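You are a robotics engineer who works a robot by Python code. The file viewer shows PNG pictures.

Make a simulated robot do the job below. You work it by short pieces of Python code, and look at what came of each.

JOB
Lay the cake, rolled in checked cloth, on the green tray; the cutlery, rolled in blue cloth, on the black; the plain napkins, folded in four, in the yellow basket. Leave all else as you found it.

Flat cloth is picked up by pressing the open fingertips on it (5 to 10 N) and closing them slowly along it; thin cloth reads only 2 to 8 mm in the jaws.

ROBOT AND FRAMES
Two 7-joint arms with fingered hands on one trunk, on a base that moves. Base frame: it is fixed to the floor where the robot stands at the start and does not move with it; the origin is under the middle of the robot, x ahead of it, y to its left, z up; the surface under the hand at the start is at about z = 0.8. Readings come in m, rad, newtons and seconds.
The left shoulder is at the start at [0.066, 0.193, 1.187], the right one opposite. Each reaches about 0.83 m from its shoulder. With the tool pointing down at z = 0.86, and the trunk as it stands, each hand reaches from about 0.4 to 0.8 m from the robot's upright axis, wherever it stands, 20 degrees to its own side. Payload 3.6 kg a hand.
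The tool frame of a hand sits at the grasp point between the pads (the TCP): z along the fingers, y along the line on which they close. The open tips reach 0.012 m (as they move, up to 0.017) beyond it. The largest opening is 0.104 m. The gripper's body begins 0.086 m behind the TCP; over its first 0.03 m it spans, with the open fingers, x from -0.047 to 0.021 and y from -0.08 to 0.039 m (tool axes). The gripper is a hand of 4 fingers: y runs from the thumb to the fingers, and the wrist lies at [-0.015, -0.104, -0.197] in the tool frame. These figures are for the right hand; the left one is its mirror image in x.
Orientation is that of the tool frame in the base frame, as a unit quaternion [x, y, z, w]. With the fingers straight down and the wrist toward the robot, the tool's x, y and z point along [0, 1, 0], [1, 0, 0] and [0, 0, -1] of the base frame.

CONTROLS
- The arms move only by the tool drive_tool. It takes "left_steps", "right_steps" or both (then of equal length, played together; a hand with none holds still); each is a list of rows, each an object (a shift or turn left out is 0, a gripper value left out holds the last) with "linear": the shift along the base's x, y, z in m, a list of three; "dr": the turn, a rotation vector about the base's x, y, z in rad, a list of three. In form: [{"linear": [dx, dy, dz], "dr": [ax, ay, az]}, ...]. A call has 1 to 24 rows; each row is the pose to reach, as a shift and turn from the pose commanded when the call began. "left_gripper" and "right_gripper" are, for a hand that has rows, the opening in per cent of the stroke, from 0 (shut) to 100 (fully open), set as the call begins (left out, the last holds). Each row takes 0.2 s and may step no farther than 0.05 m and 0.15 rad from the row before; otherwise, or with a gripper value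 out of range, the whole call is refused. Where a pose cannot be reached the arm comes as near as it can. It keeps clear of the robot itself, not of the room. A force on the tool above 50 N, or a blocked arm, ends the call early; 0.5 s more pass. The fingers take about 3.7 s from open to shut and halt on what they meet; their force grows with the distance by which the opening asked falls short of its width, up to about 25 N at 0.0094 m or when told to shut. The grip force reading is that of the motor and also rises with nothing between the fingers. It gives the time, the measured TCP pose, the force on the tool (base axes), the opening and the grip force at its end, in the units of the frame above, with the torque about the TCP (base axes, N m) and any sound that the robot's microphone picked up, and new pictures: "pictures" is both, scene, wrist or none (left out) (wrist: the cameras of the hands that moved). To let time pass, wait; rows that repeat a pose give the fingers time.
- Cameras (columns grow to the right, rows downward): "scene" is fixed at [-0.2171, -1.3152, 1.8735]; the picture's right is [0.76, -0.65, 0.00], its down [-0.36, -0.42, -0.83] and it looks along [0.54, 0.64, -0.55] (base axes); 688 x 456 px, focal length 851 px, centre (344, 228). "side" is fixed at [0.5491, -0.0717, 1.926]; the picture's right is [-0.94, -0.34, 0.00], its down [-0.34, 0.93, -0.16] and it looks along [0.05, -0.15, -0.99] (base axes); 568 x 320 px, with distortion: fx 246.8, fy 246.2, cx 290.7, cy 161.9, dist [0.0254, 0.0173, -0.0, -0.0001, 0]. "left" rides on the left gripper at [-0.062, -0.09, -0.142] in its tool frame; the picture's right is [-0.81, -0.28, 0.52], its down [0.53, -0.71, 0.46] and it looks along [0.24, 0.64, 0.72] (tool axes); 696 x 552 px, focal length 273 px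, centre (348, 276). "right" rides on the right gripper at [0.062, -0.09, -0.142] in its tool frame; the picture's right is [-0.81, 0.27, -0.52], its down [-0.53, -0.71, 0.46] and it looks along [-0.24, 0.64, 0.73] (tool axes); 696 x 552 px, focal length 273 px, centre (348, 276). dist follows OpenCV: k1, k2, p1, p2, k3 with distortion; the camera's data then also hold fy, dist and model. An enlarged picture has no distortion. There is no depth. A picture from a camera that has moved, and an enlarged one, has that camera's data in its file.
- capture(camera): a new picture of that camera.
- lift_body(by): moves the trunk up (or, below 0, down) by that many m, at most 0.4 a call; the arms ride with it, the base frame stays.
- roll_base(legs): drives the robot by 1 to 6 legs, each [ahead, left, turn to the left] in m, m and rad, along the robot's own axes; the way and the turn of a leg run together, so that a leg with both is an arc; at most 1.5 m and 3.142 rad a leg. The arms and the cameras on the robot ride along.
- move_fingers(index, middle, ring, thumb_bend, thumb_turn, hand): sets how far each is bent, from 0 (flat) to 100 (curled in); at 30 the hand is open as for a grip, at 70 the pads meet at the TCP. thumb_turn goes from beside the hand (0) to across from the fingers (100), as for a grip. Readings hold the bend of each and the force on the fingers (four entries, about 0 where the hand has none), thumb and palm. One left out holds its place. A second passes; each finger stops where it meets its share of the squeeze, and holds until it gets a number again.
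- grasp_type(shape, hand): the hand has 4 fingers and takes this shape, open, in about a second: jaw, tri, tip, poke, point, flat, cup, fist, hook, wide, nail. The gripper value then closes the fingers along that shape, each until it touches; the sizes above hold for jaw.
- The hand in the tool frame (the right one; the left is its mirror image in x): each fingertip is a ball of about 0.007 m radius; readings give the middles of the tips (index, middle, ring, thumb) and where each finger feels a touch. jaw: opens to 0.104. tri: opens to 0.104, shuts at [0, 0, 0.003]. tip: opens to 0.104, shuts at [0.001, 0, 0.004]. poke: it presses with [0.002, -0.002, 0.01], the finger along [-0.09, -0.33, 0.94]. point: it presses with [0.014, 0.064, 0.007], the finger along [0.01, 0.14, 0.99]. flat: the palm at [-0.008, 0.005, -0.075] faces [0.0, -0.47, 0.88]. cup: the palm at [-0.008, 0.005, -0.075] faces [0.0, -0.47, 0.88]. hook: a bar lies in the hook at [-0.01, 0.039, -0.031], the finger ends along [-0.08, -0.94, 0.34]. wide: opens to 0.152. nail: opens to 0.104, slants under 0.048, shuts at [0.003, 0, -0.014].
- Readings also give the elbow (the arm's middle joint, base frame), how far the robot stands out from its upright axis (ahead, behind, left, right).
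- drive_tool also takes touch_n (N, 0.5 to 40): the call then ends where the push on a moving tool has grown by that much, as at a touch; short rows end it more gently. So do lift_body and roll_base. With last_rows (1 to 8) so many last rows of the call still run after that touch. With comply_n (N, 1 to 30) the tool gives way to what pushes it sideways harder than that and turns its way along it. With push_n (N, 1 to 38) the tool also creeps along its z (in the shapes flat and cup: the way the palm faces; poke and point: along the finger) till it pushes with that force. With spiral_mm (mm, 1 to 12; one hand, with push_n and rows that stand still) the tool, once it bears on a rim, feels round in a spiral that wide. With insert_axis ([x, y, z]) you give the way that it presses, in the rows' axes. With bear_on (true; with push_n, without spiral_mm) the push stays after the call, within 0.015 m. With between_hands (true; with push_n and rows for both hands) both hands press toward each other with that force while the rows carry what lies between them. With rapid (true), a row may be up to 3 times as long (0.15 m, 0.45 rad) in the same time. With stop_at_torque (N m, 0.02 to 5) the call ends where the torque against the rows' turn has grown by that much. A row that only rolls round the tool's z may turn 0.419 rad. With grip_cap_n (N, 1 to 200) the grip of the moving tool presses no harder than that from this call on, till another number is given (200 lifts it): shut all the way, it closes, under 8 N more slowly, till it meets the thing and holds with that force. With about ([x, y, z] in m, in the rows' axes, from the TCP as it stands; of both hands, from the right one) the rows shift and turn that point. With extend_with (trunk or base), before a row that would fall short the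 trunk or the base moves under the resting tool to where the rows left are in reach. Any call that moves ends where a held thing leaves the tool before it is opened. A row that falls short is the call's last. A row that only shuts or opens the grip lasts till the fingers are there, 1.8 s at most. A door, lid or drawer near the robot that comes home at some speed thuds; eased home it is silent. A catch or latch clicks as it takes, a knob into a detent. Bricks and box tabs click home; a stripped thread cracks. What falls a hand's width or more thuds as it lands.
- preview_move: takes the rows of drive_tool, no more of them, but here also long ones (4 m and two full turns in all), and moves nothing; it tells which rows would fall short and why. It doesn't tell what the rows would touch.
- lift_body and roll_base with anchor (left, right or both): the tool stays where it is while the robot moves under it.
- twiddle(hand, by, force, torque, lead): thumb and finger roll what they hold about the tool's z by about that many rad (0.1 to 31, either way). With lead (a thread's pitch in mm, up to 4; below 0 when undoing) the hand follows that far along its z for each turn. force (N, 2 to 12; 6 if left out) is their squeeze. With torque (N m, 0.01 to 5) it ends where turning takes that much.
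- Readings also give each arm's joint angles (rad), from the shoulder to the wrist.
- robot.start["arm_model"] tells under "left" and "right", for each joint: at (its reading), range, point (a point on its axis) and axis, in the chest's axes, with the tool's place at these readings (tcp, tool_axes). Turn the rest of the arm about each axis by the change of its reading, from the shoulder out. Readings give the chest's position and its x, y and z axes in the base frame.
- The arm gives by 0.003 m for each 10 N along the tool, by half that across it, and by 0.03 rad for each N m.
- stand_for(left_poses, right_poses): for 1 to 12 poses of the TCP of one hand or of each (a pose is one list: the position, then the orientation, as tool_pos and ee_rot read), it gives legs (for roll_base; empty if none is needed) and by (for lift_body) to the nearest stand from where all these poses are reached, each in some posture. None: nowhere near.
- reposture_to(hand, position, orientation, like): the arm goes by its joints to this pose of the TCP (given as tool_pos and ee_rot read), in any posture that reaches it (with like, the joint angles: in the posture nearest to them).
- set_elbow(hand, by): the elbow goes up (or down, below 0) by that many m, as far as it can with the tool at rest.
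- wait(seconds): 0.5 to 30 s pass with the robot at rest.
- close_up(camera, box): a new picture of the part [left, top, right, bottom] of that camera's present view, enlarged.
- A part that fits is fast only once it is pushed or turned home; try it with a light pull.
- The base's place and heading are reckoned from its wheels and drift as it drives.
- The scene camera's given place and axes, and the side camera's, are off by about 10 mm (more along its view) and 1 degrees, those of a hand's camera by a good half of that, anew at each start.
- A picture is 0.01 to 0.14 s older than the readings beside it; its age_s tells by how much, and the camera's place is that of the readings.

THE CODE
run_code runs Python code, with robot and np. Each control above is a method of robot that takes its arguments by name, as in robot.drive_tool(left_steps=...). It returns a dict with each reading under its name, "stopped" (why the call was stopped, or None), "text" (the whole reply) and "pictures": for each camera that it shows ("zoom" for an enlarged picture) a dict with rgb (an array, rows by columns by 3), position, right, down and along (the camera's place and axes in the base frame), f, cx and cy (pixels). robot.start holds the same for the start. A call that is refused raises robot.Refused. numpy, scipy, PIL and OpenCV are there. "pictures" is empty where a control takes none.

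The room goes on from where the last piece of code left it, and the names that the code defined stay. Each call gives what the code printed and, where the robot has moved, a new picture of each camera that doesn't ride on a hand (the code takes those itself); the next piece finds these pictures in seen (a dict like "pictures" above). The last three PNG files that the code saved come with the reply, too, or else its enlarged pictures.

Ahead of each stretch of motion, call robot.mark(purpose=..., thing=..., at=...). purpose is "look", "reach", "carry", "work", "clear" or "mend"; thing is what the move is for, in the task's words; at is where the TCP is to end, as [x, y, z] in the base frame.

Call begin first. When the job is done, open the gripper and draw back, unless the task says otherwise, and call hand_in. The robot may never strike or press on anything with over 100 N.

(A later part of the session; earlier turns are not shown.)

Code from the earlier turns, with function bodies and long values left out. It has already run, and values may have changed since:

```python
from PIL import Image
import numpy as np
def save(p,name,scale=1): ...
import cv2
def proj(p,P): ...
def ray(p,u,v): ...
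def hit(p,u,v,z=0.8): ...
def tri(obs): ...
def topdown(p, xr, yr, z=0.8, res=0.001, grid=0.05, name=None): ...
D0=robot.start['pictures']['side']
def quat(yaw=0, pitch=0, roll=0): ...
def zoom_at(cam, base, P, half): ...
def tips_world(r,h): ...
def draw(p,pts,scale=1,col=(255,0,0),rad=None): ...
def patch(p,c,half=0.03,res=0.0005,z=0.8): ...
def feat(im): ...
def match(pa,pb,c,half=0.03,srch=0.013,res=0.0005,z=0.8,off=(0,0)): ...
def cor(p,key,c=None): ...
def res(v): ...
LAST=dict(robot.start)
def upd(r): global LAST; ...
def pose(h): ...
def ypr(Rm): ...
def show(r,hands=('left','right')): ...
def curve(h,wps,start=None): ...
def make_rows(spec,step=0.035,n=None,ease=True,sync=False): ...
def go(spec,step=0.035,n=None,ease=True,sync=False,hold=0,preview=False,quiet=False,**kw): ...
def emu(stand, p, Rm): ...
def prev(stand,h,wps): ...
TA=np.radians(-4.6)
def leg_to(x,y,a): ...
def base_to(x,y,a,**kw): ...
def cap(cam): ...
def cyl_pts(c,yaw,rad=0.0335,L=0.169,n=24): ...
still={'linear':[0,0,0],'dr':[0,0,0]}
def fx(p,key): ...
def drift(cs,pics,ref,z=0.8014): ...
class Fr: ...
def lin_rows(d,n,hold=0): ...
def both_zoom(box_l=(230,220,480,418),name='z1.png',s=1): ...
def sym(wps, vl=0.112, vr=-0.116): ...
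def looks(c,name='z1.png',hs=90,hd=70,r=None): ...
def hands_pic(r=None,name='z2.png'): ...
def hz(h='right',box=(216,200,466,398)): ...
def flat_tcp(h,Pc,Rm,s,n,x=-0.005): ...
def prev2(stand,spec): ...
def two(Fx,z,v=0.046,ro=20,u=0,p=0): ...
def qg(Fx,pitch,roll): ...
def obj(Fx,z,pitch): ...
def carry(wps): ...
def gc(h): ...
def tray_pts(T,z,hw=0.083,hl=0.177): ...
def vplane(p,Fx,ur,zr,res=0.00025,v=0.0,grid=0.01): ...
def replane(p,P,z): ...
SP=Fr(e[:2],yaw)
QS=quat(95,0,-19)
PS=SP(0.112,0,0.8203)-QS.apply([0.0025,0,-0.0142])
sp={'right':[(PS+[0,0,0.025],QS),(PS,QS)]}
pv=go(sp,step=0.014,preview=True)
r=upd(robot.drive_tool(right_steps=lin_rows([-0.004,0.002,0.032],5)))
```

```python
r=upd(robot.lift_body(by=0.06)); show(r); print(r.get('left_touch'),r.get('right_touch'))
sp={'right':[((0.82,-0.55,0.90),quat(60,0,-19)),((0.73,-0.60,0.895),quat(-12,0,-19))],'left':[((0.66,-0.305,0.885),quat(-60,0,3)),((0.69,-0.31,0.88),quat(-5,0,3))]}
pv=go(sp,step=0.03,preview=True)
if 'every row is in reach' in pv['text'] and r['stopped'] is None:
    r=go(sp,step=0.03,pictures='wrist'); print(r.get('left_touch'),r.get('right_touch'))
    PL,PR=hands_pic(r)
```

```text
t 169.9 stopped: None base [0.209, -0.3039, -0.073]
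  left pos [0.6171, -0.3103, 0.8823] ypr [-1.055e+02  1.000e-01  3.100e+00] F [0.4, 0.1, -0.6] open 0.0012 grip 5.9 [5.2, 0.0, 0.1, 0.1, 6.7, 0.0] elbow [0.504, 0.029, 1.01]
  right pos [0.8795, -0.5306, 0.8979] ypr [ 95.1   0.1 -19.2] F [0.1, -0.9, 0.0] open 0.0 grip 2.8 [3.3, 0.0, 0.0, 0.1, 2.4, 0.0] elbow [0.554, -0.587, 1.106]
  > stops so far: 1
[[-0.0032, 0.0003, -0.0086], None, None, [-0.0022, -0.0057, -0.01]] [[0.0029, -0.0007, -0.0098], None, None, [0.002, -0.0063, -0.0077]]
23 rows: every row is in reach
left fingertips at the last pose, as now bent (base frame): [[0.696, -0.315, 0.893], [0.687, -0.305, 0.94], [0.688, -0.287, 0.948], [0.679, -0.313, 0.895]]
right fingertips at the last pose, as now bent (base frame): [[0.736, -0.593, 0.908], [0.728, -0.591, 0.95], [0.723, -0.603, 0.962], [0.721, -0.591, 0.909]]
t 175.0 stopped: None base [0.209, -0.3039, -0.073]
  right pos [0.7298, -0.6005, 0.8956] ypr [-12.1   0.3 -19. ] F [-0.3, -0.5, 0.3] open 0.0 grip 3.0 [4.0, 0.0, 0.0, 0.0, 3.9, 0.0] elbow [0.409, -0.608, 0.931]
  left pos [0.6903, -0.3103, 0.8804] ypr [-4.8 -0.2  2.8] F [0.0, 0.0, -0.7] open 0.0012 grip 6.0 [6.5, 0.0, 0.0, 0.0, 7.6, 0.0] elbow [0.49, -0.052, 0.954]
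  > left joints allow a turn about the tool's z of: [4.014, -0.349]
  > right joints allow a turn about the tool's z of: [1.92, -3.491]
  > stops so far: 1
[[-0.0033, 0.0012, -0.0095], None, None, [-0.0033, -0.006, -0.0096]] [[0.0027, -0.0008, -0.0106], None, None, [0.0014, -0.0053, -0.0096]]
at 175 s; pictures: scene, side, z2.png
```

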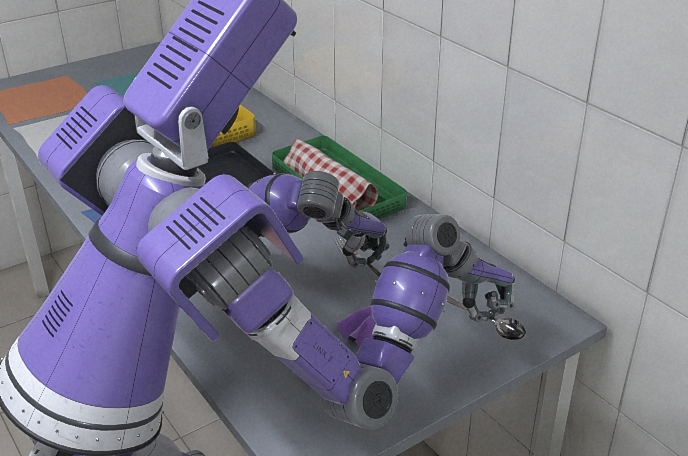

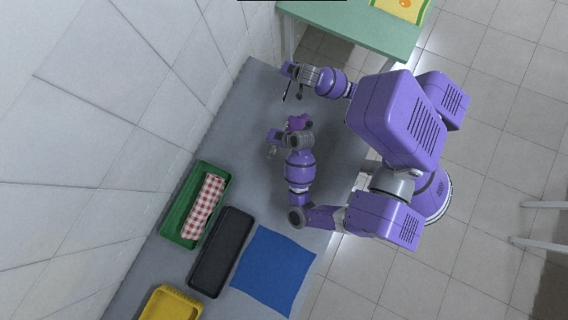

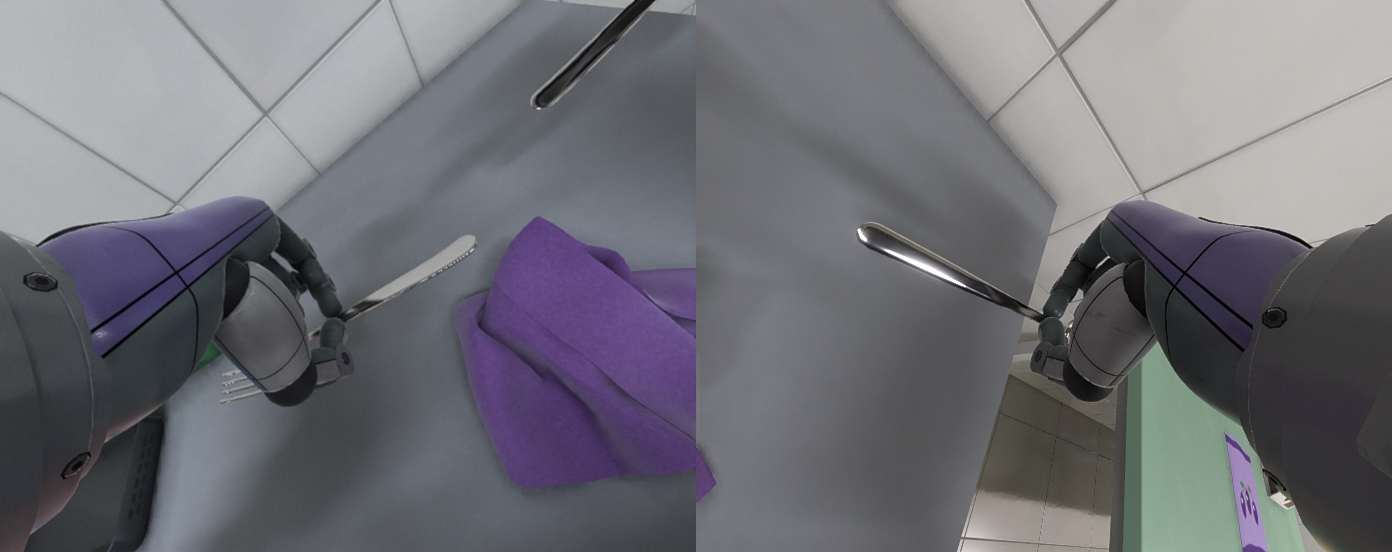

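```python
ZPUR=cor(robot.close_up(camera='left',box=[400,200,696,500])['pictures']['zoom'],'left')
r=base_to(0.015,0.255,TA); print(r.get('left_touch'),r.get('right_touch'))
PL,PR=hands_pic()
zb=cor(zoom_at('side',D0,(0.5,0.2,0.8),80),'side')
xr=(0.32,0.74); yr=(0.0,0.44)
Image.fromarray(np.hstack([topdown(p,xr,yr,z=0.8014,res=0.0009) for p in (zb,PL,PR)])).save('z1.png')
```

```text
t 180.1 stopped: None base [0.0129, 0.2673, -0.08]
  left pos [0.4921, 0.2524, 0.8806] ypr [-5.3 -0.3  2.7] F [0.1, -0.1, -0.7] open 0.0012 grip 6.0 [6.5, 0.1, 0.0, 0.1, 7.8, 0.1] elbow [0.294, 0.512, 0.954]
  right pos [0.5297, -0.038, 0.8961] ypr [-12.6  -0.  -18.7] F [-0.4, -0.5, 0.2] open 0.0 grip 3.1 [4.0, 0.1, 0.0, 0.0, 3.9, 0.0] elbow [0.207, -0.043, 0.93]
  > stops so far: 1
  chest [0.0622, 0.2586, 1.1966] stands out [0.59, 0.26, 0.34, 0.35]
[[-0.0041, 0.0013, -0.0089], None, None, [-0.0034, -0.0065, -0.0092]] [[0.0017, -0.0017, -0.0106], None, None, [0.0021, -0.0062, -0.009]]
at 180 s; pictures: scene, side, z2.png, z1.png
```

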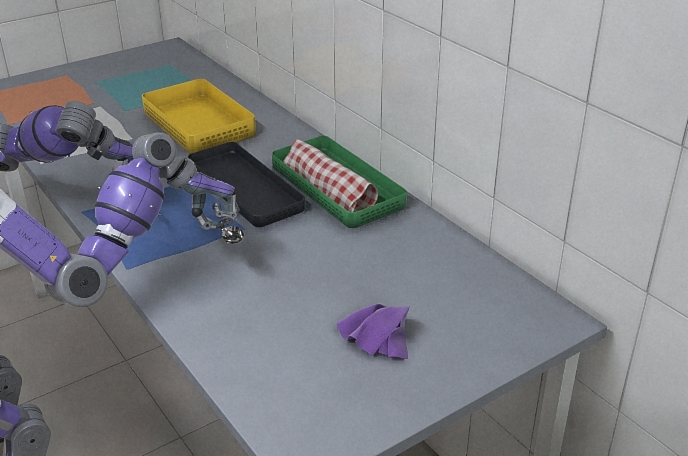

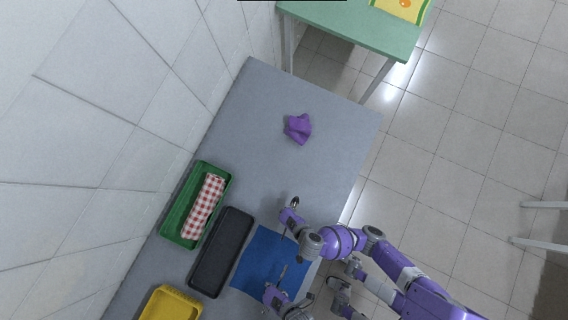

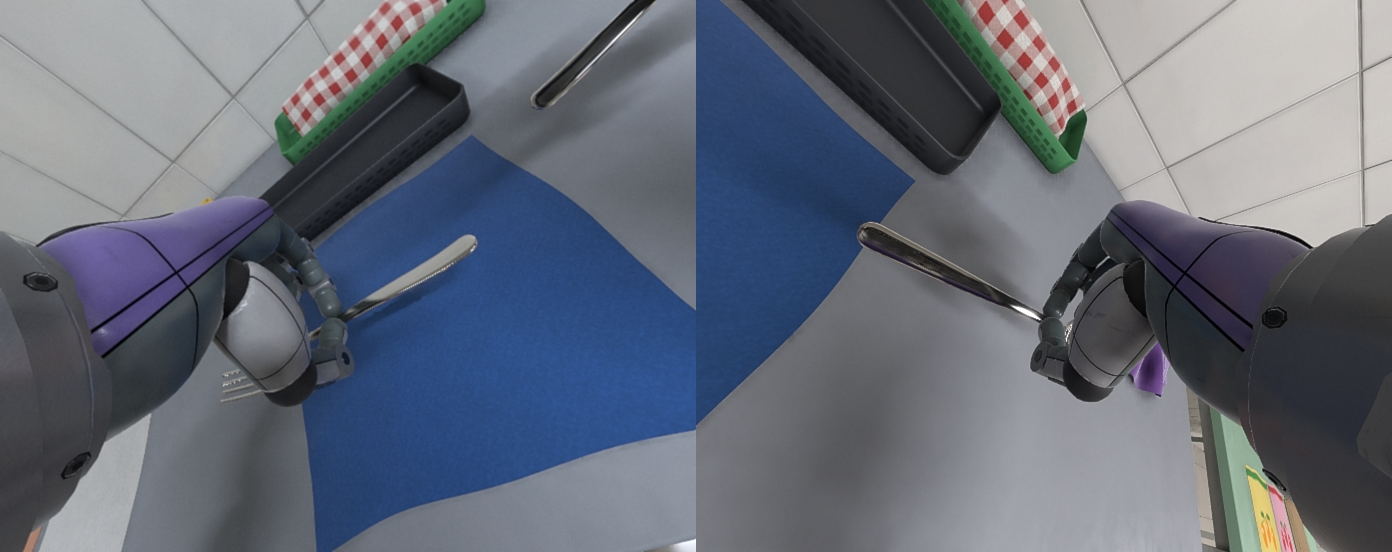

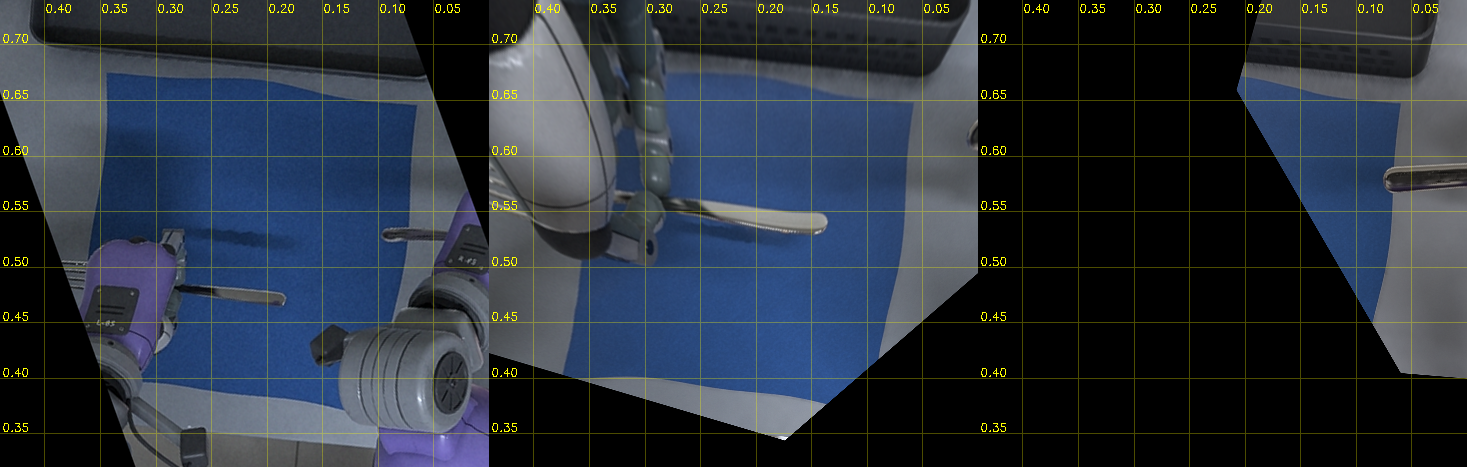

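```python
DR=np.array([0.003,-0.0065,0])
zb_=dict(zb); zb_['position']=zb['position']+DR
def td2px(p,x,y,z=0.8014): return proj(p,np.array([x,y,z]))[0]
u_,v_=td2px(zb,0.4705,0.1835)
ef,er=tri([(PL,477,240),(zb_,u_,v_)]); print('fork end',ef,er)
es,er=tri([(PL,533,107),(PR,160,231)]); print('spoon end',es,er)
pL,RL=pose('left'); pR,RR=pose('right')
gL=np.array([-0.0037,-0.0026,-0.009]); gR=np.array([0.002,-0.004,-0.0098])
for nm,e,p0,R0,g in (('fork',ef,pL,RL,gL),('spoon',es,pR,RR,gR)):
    G_=p0+R0.apply(g); d=e-G_; print(nm,'grip',G_,'end-grip',np.round(d,4),'len',np.linalg.norm(d),'yaw',np.degrees(np.arctan2(d[1],d[0])))
```

```text
fork end [0.47987986 0.15766407 0.88785579] [9.947948506544068e-05, 9.94794850655137e-05]
spoon end [0.5290032  0.08159557 0.88884187] [0.0005226509350458531, 0.0005226509350460247]
fork grip [0.48908389 0.24854642 0.88940358] end-grip [-0.0092 -0.0909 -0.0015] len 0.09136033968828865 yaw -95.78286011280186
spoon grip [ 0.52689214 -0.0322052   0.90473575] end-grip [ 0.0021  0.1138 -0.0159] len 0.11492470168117769 yaw 88.93725811724416
at 180 s; pictures: none, as the robot has not moved
```

```python
Bc=Fr((0.5235,0.216),-6.4)
QF=quat(-5.9,0,4.5); PF=Bc(-0.030,-0.006,0.8113)-QF.apply(gL)
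QS=quat(-17.9,0,-18); PS=Bc(-0.009,-0.016,0.8205)-QS.apply(gR)
robot.mark(purpose='carry',thing='the fork',at=list(map(float,PF)))
r=go({'left':[(PF+[0,0.003,0.02],QF),(PF,QF)]},step=0.016)
robot.mark(purpose='clear',thing='the fork',at=[0.44,0.37,0.88])
r=upd(robot.drive_tool(left_steps=[still],left_gripper=14)); show(r,['left'])
r=go({'left':[(PF+[0,0,0.025],QF),(Bc(-0.07,0.09,0.865),quat(-6.4,0,-4)),(Bc(-0.095,0.20,0.875),quat(-6.4,0,-8))]},step=0.03,pictures='wrist')
robot.mark(purpose='carry',thing='the spoon',at=list(map(float,PS)))
sp={'right':[(PS+[0.003,-0.04,0.06],QS),(PS+[0,0,0.025],QS)]}
pv=go(sp,step=0.025,preview=True)
if 'every row is in reach' in pv['text']:
    r=go(sp,step=0.025,pictures='wrist'); print(r.get('right_touch'))
PL,PR=hands_pic(r); za,zb=looks(Bc(0,0,0.81),hs=70,hd=50)
```

```text
t 182.0 stopped: None base [0.013, 0.267, -0.08]
  left pos [0.4963, 0.2158, 0.8031] ypr [-5.9 -0.2  4.6] F [0.2, -0.2, 1.5] open 0.0015 grip 5.9 [5.7, 0.0, 0.1, 0.0, 7.3, 0.1] elbow [0.278, 0.484, 0.935]
  > left joints allow a turn about the tool's z of: [3.142, -1.047]
  > stops so far: 1
t 183.5 stopped: None base [0.013, 0.267, -0.08]
  left pos [0.4963, 0.2166, 0.8025] ypr [-5.9 -0.2  4.6] F [0.2, -0.3, -0.1] open 0.0144 grip 0.1 [0.0, 0.1, 0.0, 0.0, 0.0, 0.0] elbow [0.278, 0.485, 0.935]
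  > left joints allow a turn about the tool's z of: [3.142, -1.047]
  > stops so far: 1
t 186.2 stopped: None base [0.013, 0.267, -0.08]
  left pos [0.4507, 0.4252, 0.8752] ypr [-6.7  0.1 -8.5] F [0.2, -0.3, -0.2] open 0.0144 grip 0.2 [0.0, 0.0, 0.0, 0.0, 0.0, 0.0] elbow [0.172, 0.702, 1.02]
  > left joints allow a turn about the tool's z of: [4.014, -0.873]
  > stops so far: 1
12 rows: every row is in reach
right fingertips at the last pose, as now bent (base frame): [[0.522, 0.201, 0.848], [0.514, 0.204, 0.891], [0.508, 0.193, 0.903], [0.507, 0.206, 0.85]]
t 189.1 stopped: None base [0.013, 0.267, -0.08]
  right pos [0.5151, 0.1951, 0.8372] ypr [-17.9   0.1 -18.1] F [-0.2, -0.6, 0.3] open 0.0 grip 3.0 [3.8, 0.0, 0.1, 0.1, 2.6, 0.1] elbow [0.241, 0.077, 0.93]
  > right joints allow a turn about the tool's z of: [0.698, -2.793]
  > stops so far: 1
[[0.0024, -0.0014, -0.0093], None, None, [0.0012, -0.0055, -0.0078]]
at 189 s; pictures: scene, side, z2.png, z1.png
```

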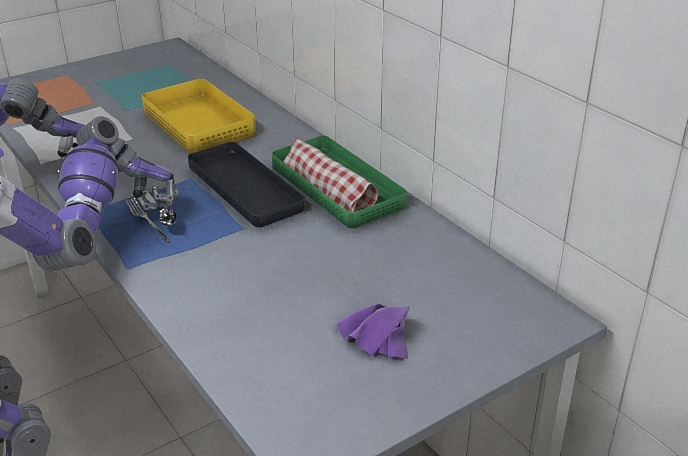

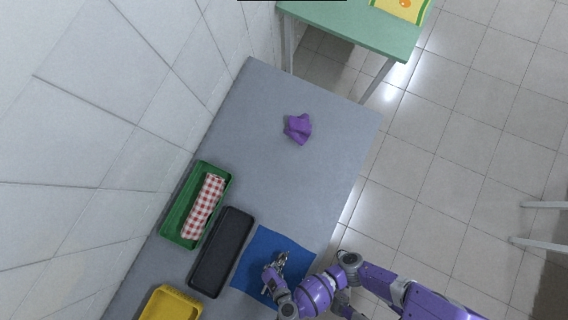

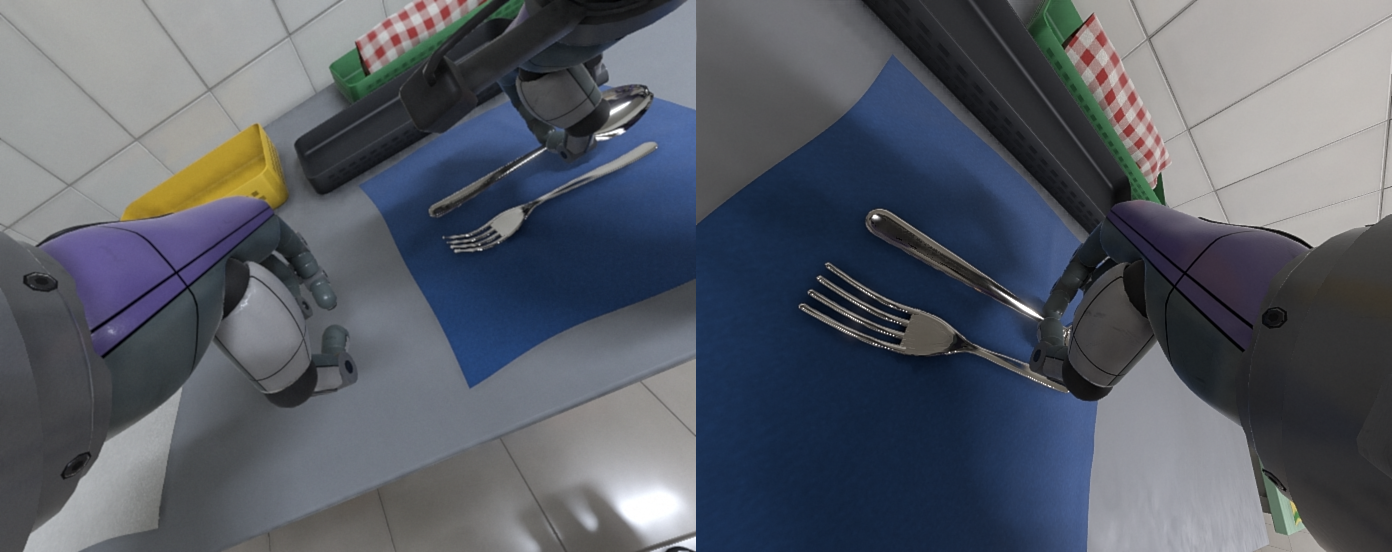

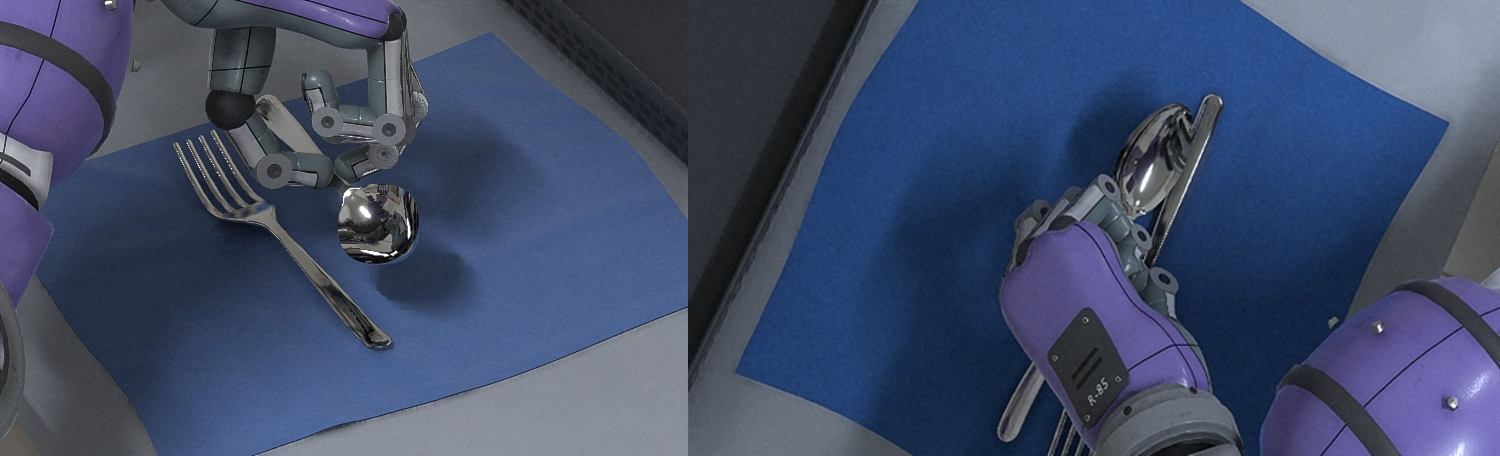

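```python
r=go({'right':[(PS,QS)]},step=0.012)
robot.mark(purpose='clear',thing='the spoon',at=[0.47,0.13,0.87])
r=upd(robot.drive_tool(right_steps=[still],right_gripper=14)); show(r,['right'])
r=go({'right':[(PS+[0,0,0.025],QS),(Bc(-0.05,-0.075,0.868),quat(-9,0,-5))]},step=0.025,quiet=True)
robot.mark(purpose='reach',thing='the near edge of the blue cloth',at=list(map(float,Bc(-0.103,-0.117,0.813))))
r=upd(robot.grasp_type(shape='jaw',hand='right')); r=upd(robot.grasp_type(shape='jaw',hand='left'))
F=Bc
sp=sym([(-0.103,0.835,-1,0)],vl=0.118,vr=-0.118)
sp['left'].insert(0,(F(-0.102,0.135,0.855),F.q(0,0,-2))); sp['right'].insert(0,(F(-0.095,-0.112,0.855),F.q(0,0,0)))
pv=go(sp,step=0.012,preview=True)
r=go(sp,step=0.012,left_gripper=42,right_gripper=42,pictures='wrist')
PL,PR=hands_pic(r); za,zb=looks(Bc(0,0,0.81),hs=70,hd=50)
def tdF(p,Fx,ur,vr,z=0.802,res=0.0006,grid=0.02,pts=()):
    us=np.arange(ur[1],ur[0],-res); vs=np.arange(vr[1],vr[0],-res)
    U,V=np.meshgrid(us,vs,indexing='ij')
    P=Fx.c+Fx.R.apply(np.stack([U,V,np.full_like(U,z)],-1).reshape(-1,3)).reshape(*U.shape,3)
    uv,zz=proj(p,P); uv[zz<0.02]=-1000
    im=cv2.remap(np.ascontiguousarray(p['rgb']).astype(np.uint8),(uv[...,0]-0.5).astype(np.float32),(uv[...,1]-0.5).astype(np.float32),cv2.INTER_CUBIC)
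    if grid:
        ov=im.copy()
        for k in range(int(np.ceil(ur[0]/grid)),int(ur[1]/grid)+1):
            i=int(round((ur[1]-k*grid)/res)); cv2.line(ov,(0,i),(im.shape[1],i),(255,255,0),1)
        for k in range(int(np.ceil(vr[0]/grid)),int(vr[1]/grid)+1):
            j=int(round((vr[1]-k*grid)/res)); cv2.line(ov,(j,0),(j,im.shape[0]),(255,255,0),1)
        im=cv2.addWeighted(ov,0.22,im,0.78,0); ev=1 if grid/res>38 else 2
        for k in range(int(np.ceil(ur[0]/grid)),int(ur[1]/grid)+1):
            if k%ev==0: cv2.putText(im,'%d'%round(k*grid*1000),(2,int(round((ur[1]-k*grid)/res))-2),cv2.FONT_HERSHEY_SIMPLEX,0.38,(255,255,0),1)
        for k in range(int(np.ceil(vr[0]/grid)),int(vr[1]/grid)+1):
            if k%ev==0: cv2.putText(im,'%d'%round(k*grid*1000),(int(round((vr[1]-k*grid)/res))+1,12),cv2.FONT_HERSHEY_SIMPLEX,0.38,(255,255,0),1)
    for q in pts:
        q=Fx.inv(q); cv2.circle(im,(int(round((vr[1]-q[1])/res)),int(round((ur[1]-q[0])/res))),int(0.007/res),(255,0,0),1)
    return im
tp=list(tips_world(LAST,'left'))+list(tips_world(LAST,'right'))
Image.fromarray(np.hstack([tdF(p,F,(-0.18,0.18),(-0.17,0.17),res=0.0007,pts=tp) for p in (PL,zb,PR)])).save('z3.png')
```

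```text
t 190.4 stopped: None base [0.0129, 0.267, -0.08]
  right pos [0.5153, 0.1957, 0.8116] ypr [-18.   -0.1 -17.7] F [-0.2, -0.3, 0.2] open 0.0 grip 3.0 [3.7, 0.1, 0.0, 0.1, 2.6, 0.0] elbow [0.232, 0.076, 0.923]
  > right joints allow a turn about the tool's z of: [0.873, -2.618]
  > stops so far: 1
t 191.9 stopped: None base [0.013, 0.267, -0.08]
  right pos [0.5153, 0.1957, 0.8116] ypr [-18.   -0.1 -17.7] F [-0.3, -0.3, 0.7] open 0.0153 grip 0.0 [0.0, 0.0, 0.0, 0.0, 0.0, 0.0] elbow [0.232, 0.076, 0.923]
  > right joints allow a turn about the tool's z of: [0.873, -2.618]
  > stops so far: 1
10 rows: every row is in reach
left fingertips at the last pose, as now bent (base frame): [[0.491, 0.333, 0.833], [0.494, 0.35, 0.832], [0.495, 0.367, 0.836], [0.376, 0.351, 0.833]]
right fingertips at the last pose, as now bent (base frame): [[0.466, 0.11, 0.833], [0.465, 0.093, 0.832], [0.465, 0.077, 0.836], [0.348, 0.118, 0.833]]
t 198.4 stopped: None base [0.013, 0.267, -0.08]
  left pos [0.4348, 0.3452, 0.8348] ypr [-6.3 -0.9 -0. ] F [0.1, -0.2, -0.1] open 0.0435 grip 0.0 [0.0, 0.0, 0.1, 0.1, 0.0, 0.1] elbow [0.206, 0.621, 0.951]
  right pos [0.4079, 0.1102, 0.8354] ypr [-6.3 -0.8  0. ] F [-0.1, 0.0, 0.1] open 0.0435 grip 0.1 [0.0, 0.0, 0.0, 0.0, 0.1, 0.0] elbow [0.095, -0.045, 0.895]
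  > left joints allow a turn about the tool's z of: [4.363, -1.222]
  > right joints allow a turn about the tool's z of: [1.222, -4.538]
  > stops so far: 1
at 198 s; pictures: scene, side, z2.png, z1.png, z3.png
```

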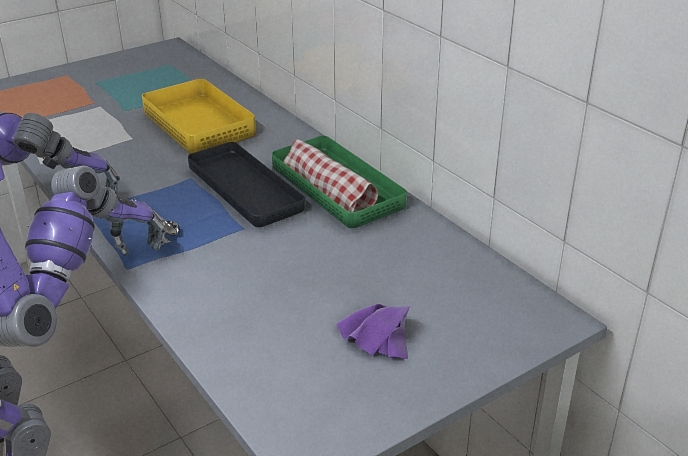

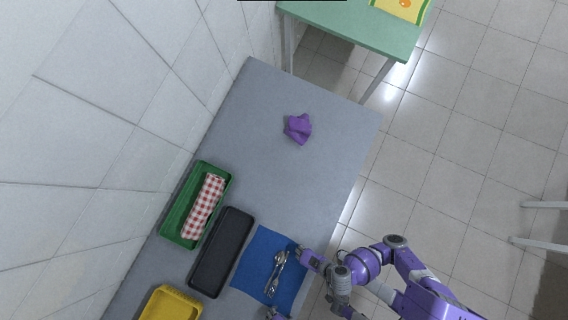

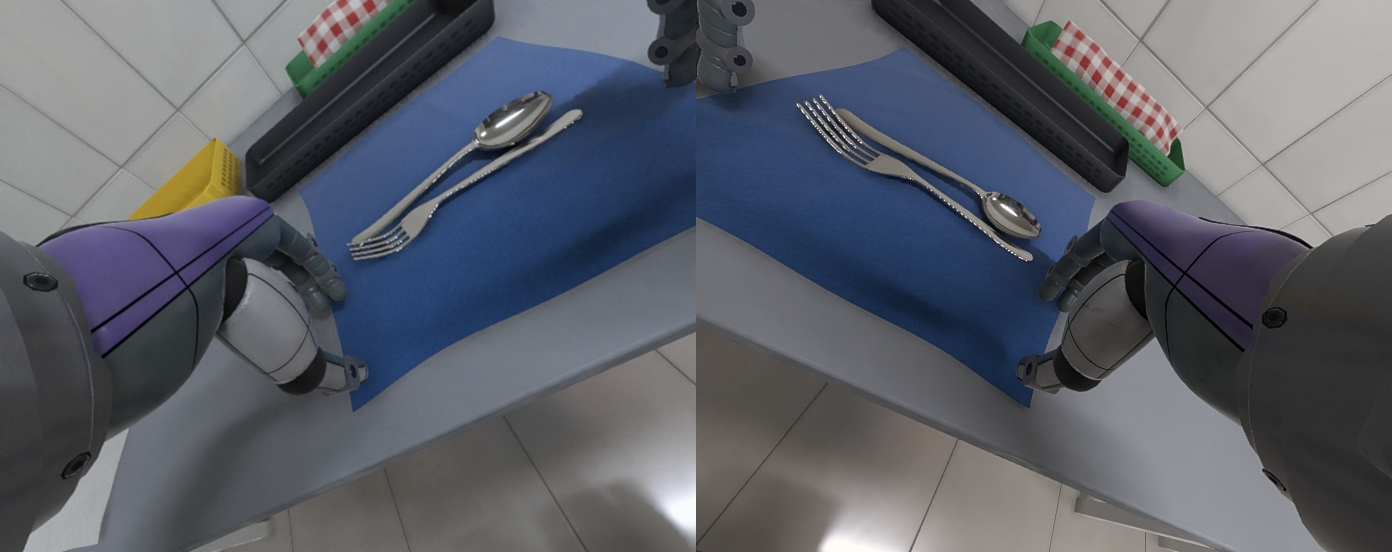

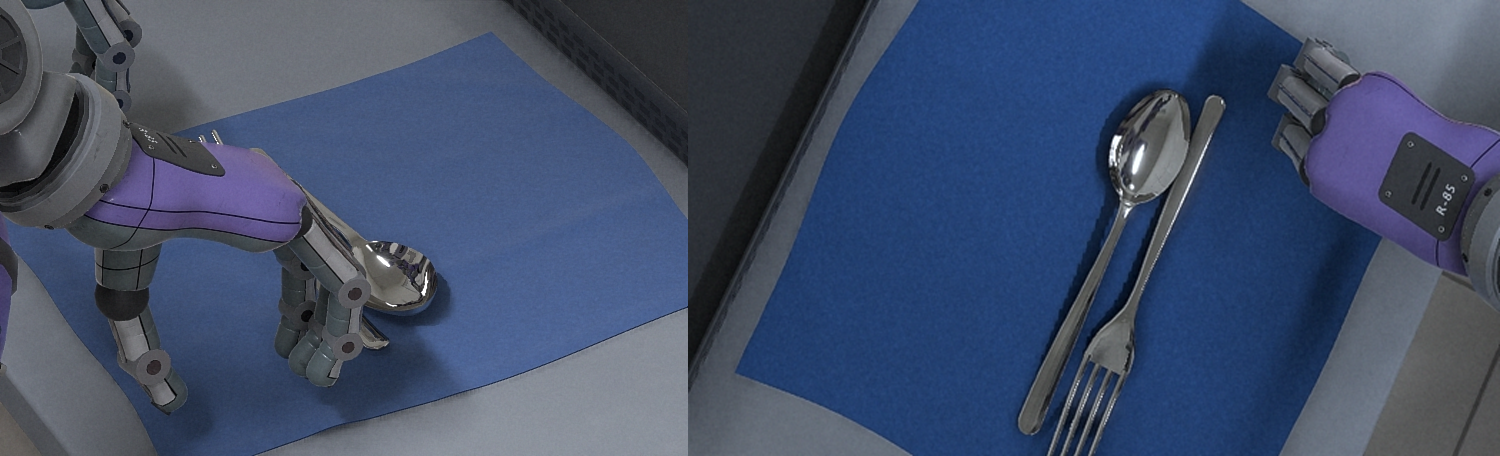

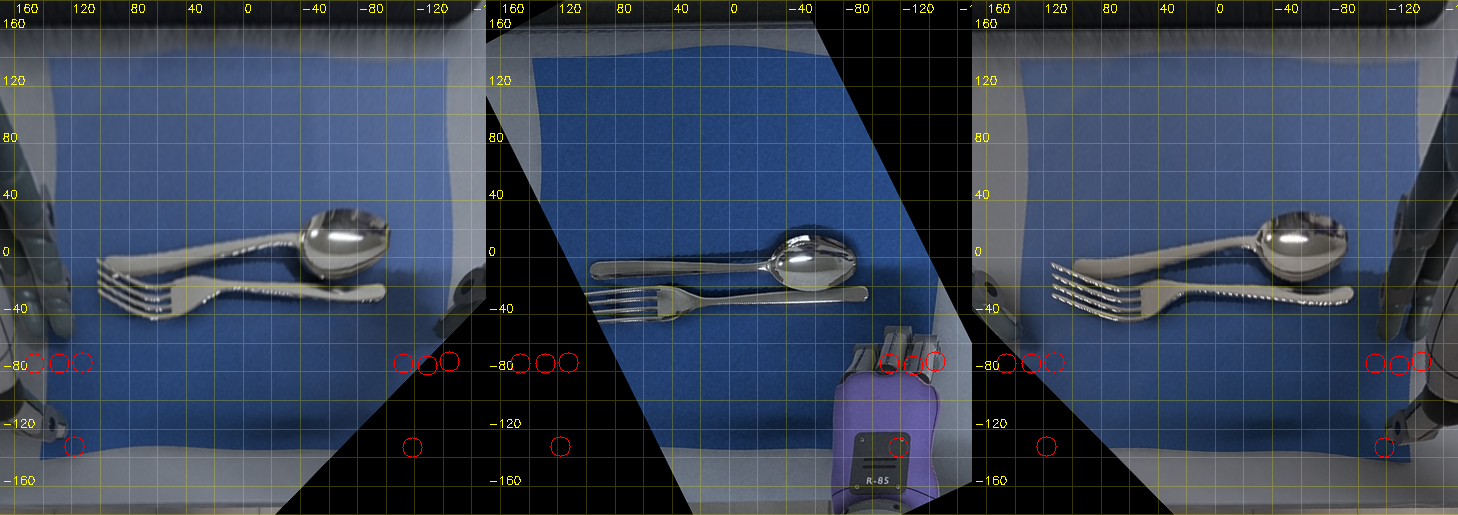

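```python
def pinch(hands,shift=None,cap_n=9,n=5,press=8):
    kw={h+'_steps':[still]*4 for h in hands}
    r=upd(robot.drive_tool(**kw,push_n=press))
    print('pressed',[(r[h+'_tool_pos'][2],r[h+'_wrist_force'][2]) for h in hands])
    kw={h+'_steps':(lin_rows(shift[h],n,1) if shift and h in shift else [still]*3) for h in hands}; kw.update({h+'_gripper':8 for h in hands})
    r=upd(robot.drive_tool(**kw,push_n=press,grip_cap_n=200))
    print('gathered',[(r[h+'_opening'],r[h+'_finger_force'],r[h+'_wrist_force'][2]) for h in hands])
    kw={h+'_steps':[still]*2 for h in hands}; kw.update({h+'_gripper':0 for h in hands})
    r=upd(robot.drive_tool(**kw,grip_cap_n=cap_n)); show(r,hands)
    for h in hands: print(r[h+'_fingertips'])
    return r
sp=sym([(-0.104,0.8145,-1,0)],vl=0.119,vr=-0.118)
r=go(sp,n=4,ease=False,left_gripper=35,right_gripper=35,quiet=True)
robot.mark(purpose='work',thing='roll the cutlery in the blue cloth',at=list(map(float,F(0.035,-0.118,0.82))))
d=F.R.apply([0.012,0,0])
r=pinch(['left','right'],{'left':d,'right':d})
both_zoom(name='z1.png'); za,zb=looks(F(-0.06,-0.06,0.82),hs=60,hd=50,name='z2.png')
```

```text
pressed [(0.8126, 10.3), (0.8125, 10.3)]
gathered [(0.0075, 20.7, 1.2), (0.0078, 19.5, 1.9)]
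t 203.8 stopped: None base [0.0129, 0.267, -0.08]
  left pos [0.4413, 0.3441, 0.8119] ypr [-6.5 -1.3  0.1] F [-0.1, -0.7, 3.0] open 0.0027 grip 8.6 [0.0, 0.0, 0.0, 0.1, 0.0, 0.0] elbow [0.199, 0.619, 0.946]
  right pos [0.4157, 0.1103, 0.8127] ypr [-6.8 -1.3 -0.2] F [-1.0, 1.0, 6.8] open 0.0 grip 8.9 [0.1, 0.0, 0.0, 0.1, 0.0, 0.0] elbow [0.088, -0.043, 0.894]
  > left joints allow a turn about the tool's z of: [4.363, -1.571]
  > right joints allow a turn about the tool's z of: [1.396, -4.538]
  > stops so far: 1
[[-0.0044, 0.0082, 0.0043], [0.0107, 0.007, 0.0033], [0.0286, 0.0034, 0.0006], [-0.0004, -0.0031, 0.0007]]
[[0.0055, 0.0048, 0.0049], [-0.0116, -0.0001, 0.0037], [-0.0276, 0.0, 0.0009], [-0.0007, -0.003, 0.0036]]
at 204 s; pictures: scene, side, z1.png, z2.png
```

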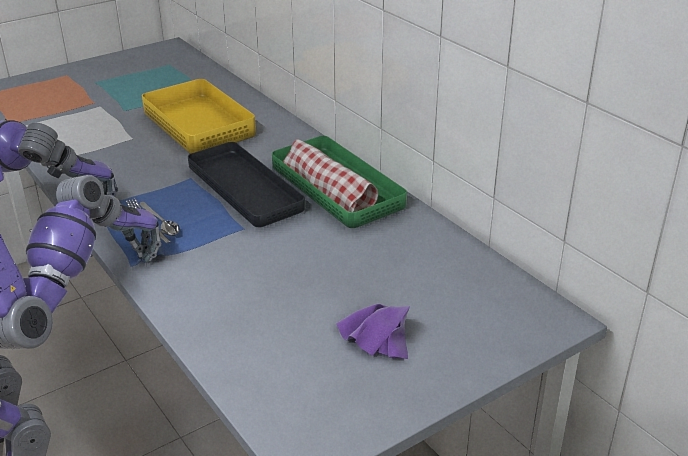

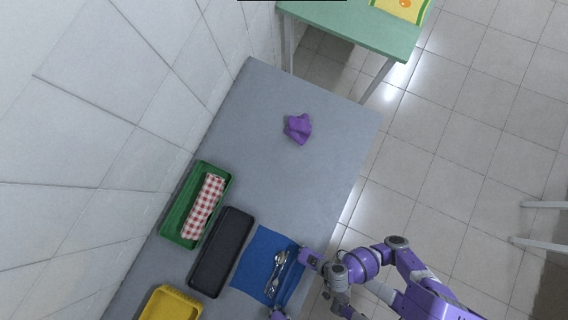

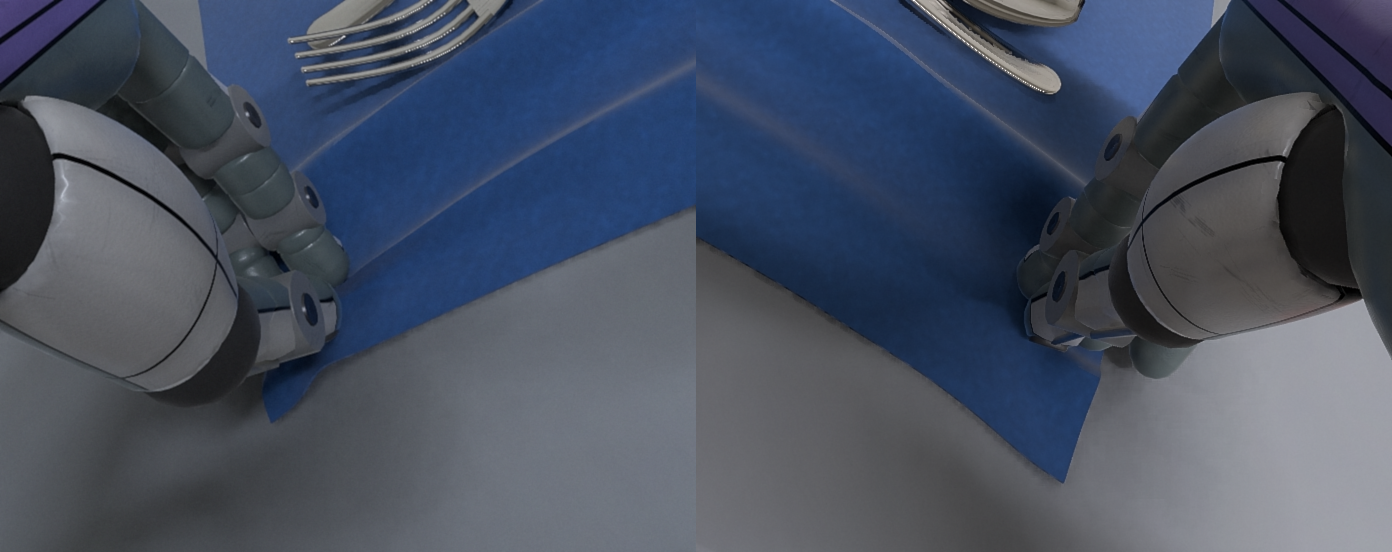

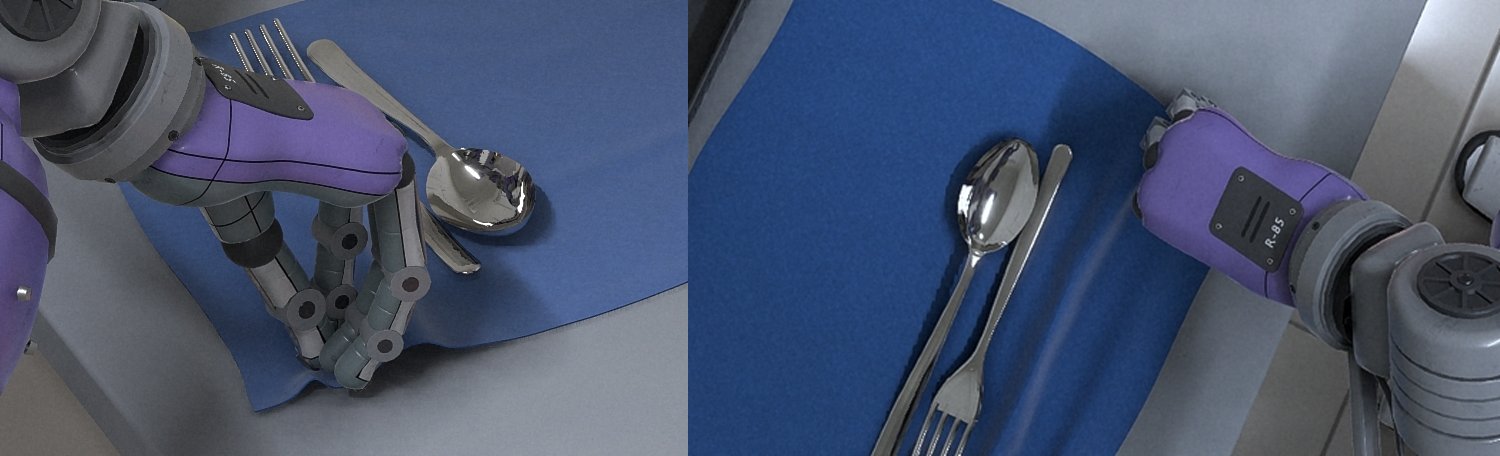

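```python
robot.mark(purpose='mend',thing='the near edge of the blue cloth',at=list(map(float,F(-0.095,-0.116,0.812))))
r=upd(robot.drive_tool(left_steps=lin_rows([0,0,0.014],4,3),right_steps=lin_rows([0,0,0.014],4,3),left_gripper=46,right_gripper=46,pictures='wrist')); show(r)
PL,PR=hands_pic(r); za,zb=looks(Bc(-0.03,0,0.81),hs=70,hd=55)
tp=list(tips_world(LAST,'left'))+list(tips_world(LAST,'right'))
Image.fromarray(np.hstack([tdF(p,F,(-0.18,0.08),(-0.17,0.17),res=0.0007,pts=tp) for p in (PL,zb,PR)])).save('z3.png')
```

```text
t 205.2 stopped: None base [0.013, 0.267, -0.08]
  left pos [0.4414, 0.3442, 0.8242] ypr [-6.5 -1.2  0.1] F [0.0, -0.1, -0.4] open 0.0459 grip 0.1 [0.0, 0.0, 0.0, 0.0, 0.1, 0.0] elbow [0.203, 0.618, 0.9469]
  right pos [0.4159, 0.1096, 0.824] ypr [-6.9 -1.2 -0.3] F [-0.2, -0.1, 0.0] open 0.048 grip 0.1 [0.0, 0.1, 0.1, 0.0, 0.0, 0.0] elbow [0.093, -0.042, 0.894]
  > left joints allow a turn about the tool's z of: [4.363, -0.698]
  > right joints allow a turn about the tool's z of: [1.222, -4.538]
  > stops so far: 1
at 205 s; pictures: scene, side, z2.png, z1.png, z3.png
```

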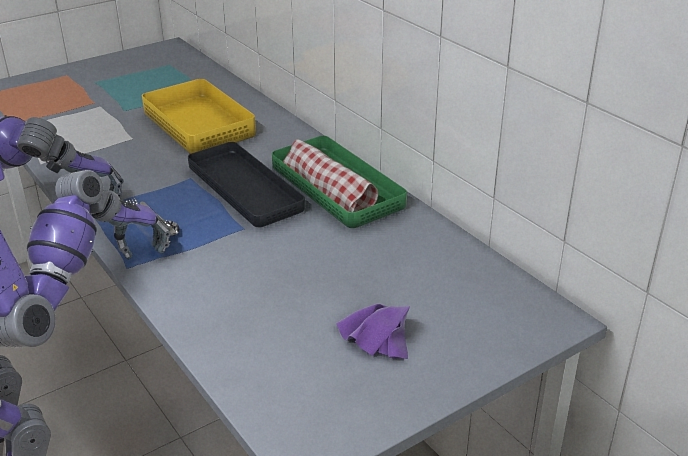

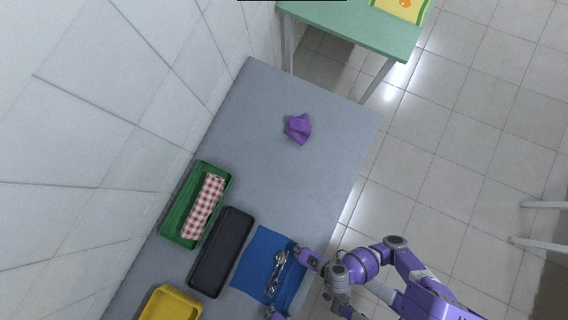

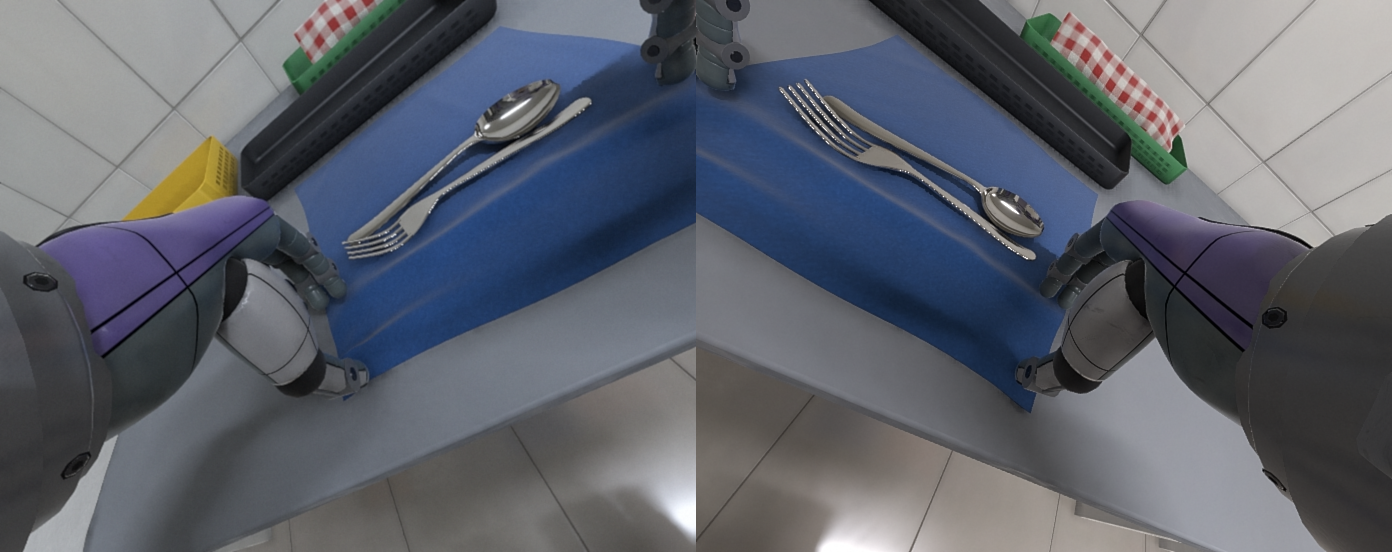

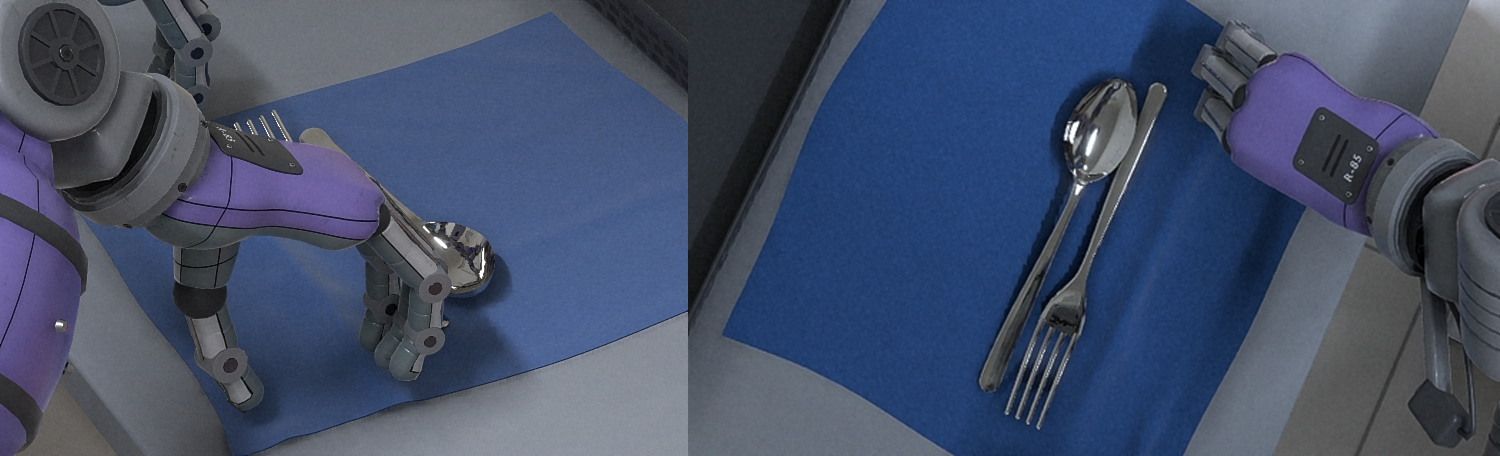

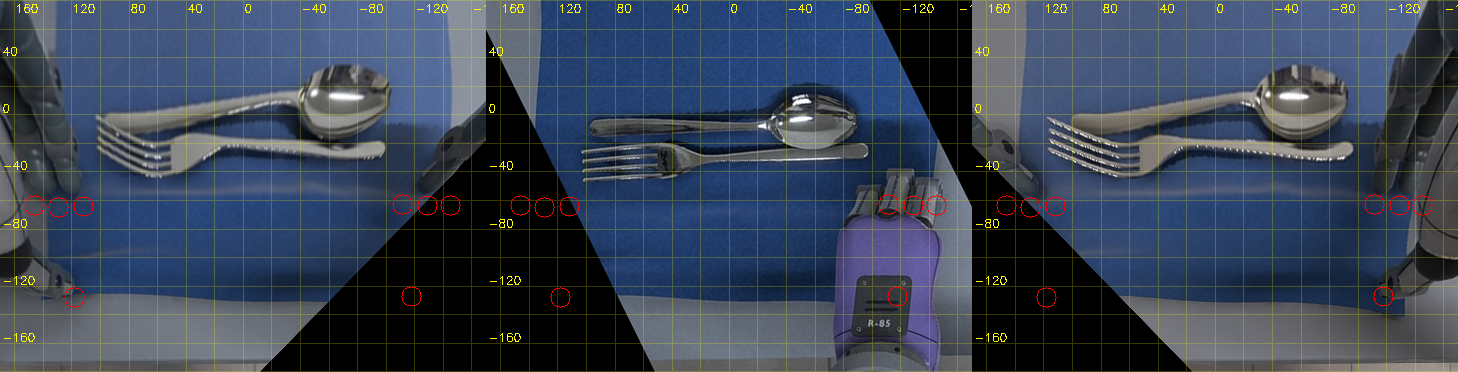

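```python
def gather(hands,to,dz=0.001,n=5,cap_n=7.5,shift=None):
    kw={h+'_steps':lin_rows(np.array([0,0,-dz])+(shift[h] if shift and h in shift else 0),n,1) for h in hands}; kw.update({h+'_gripper':to for h in hands})
    r=upd(robot.drive_tool(**kw,grip_cap_n=cap_n))
    print('gather',to,[(r[h+'_opening'],r[h+'_finger_force'],r[h+'_tool_pos'][2],r[h+'_wrist_force']) for h in hands],r['clock'],r['stopped'])
    return r
def press(hands,n=8,rows=5):
    r=upd(robot.drive_tool(**{h+'_steps':[still]*rows for h in hands},push_n=n))
    print('pressed',[(r[h+'_tool_pos'][2],r[h+'_wrist_force'][2]) for h in hands]); return r
sp={'left':[(F(-0.0915,0.117,0.815),F.q(0,-1.5,0))],'right':[(F(-0.100,-0.113,0.815),F.q(0,-1.5,0))]}
r=go(sp,n=3,ease=False,left_gripper=39,right_gripper=39,quiet=True)
HH=['left','right']
r=press(HH); r=gather(HH,8,dz=0.0012,n=6)
both_zoom(name='z1.png'); za,zb=looks(F(-0.06,-0.06,0.82),hs=60,hd=50,name='z2.png'); print(r['left_fingertips'],r['right_fingertips'])
```

```text
pressed [(0.8125, 6.7), (0.8125, 8.9)]
gather 8 [(0.0051, 0.1, 0.8116, [0.5, -0.2, 6.3]), (0.0042, 1.2, 0.8118, [0.6, 0.0, 6.9])] 209.8 None
[[-0.0052, 0.0071, 0.0029], [0.0111, 0.0068, 0.003], [0.0271, 0.0029, 0.0007], [0.0001, -0.0079, 0.0026]] [[0.0051, 0.0052, 0.0038], [-0.012, 0.0071, 0.0042], [-0.0273, 0.0017, 0.0014], [0.0, -0.009, 0.0022]]
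at 210 s; pictures: scene, side, z1.png, z2.png
```

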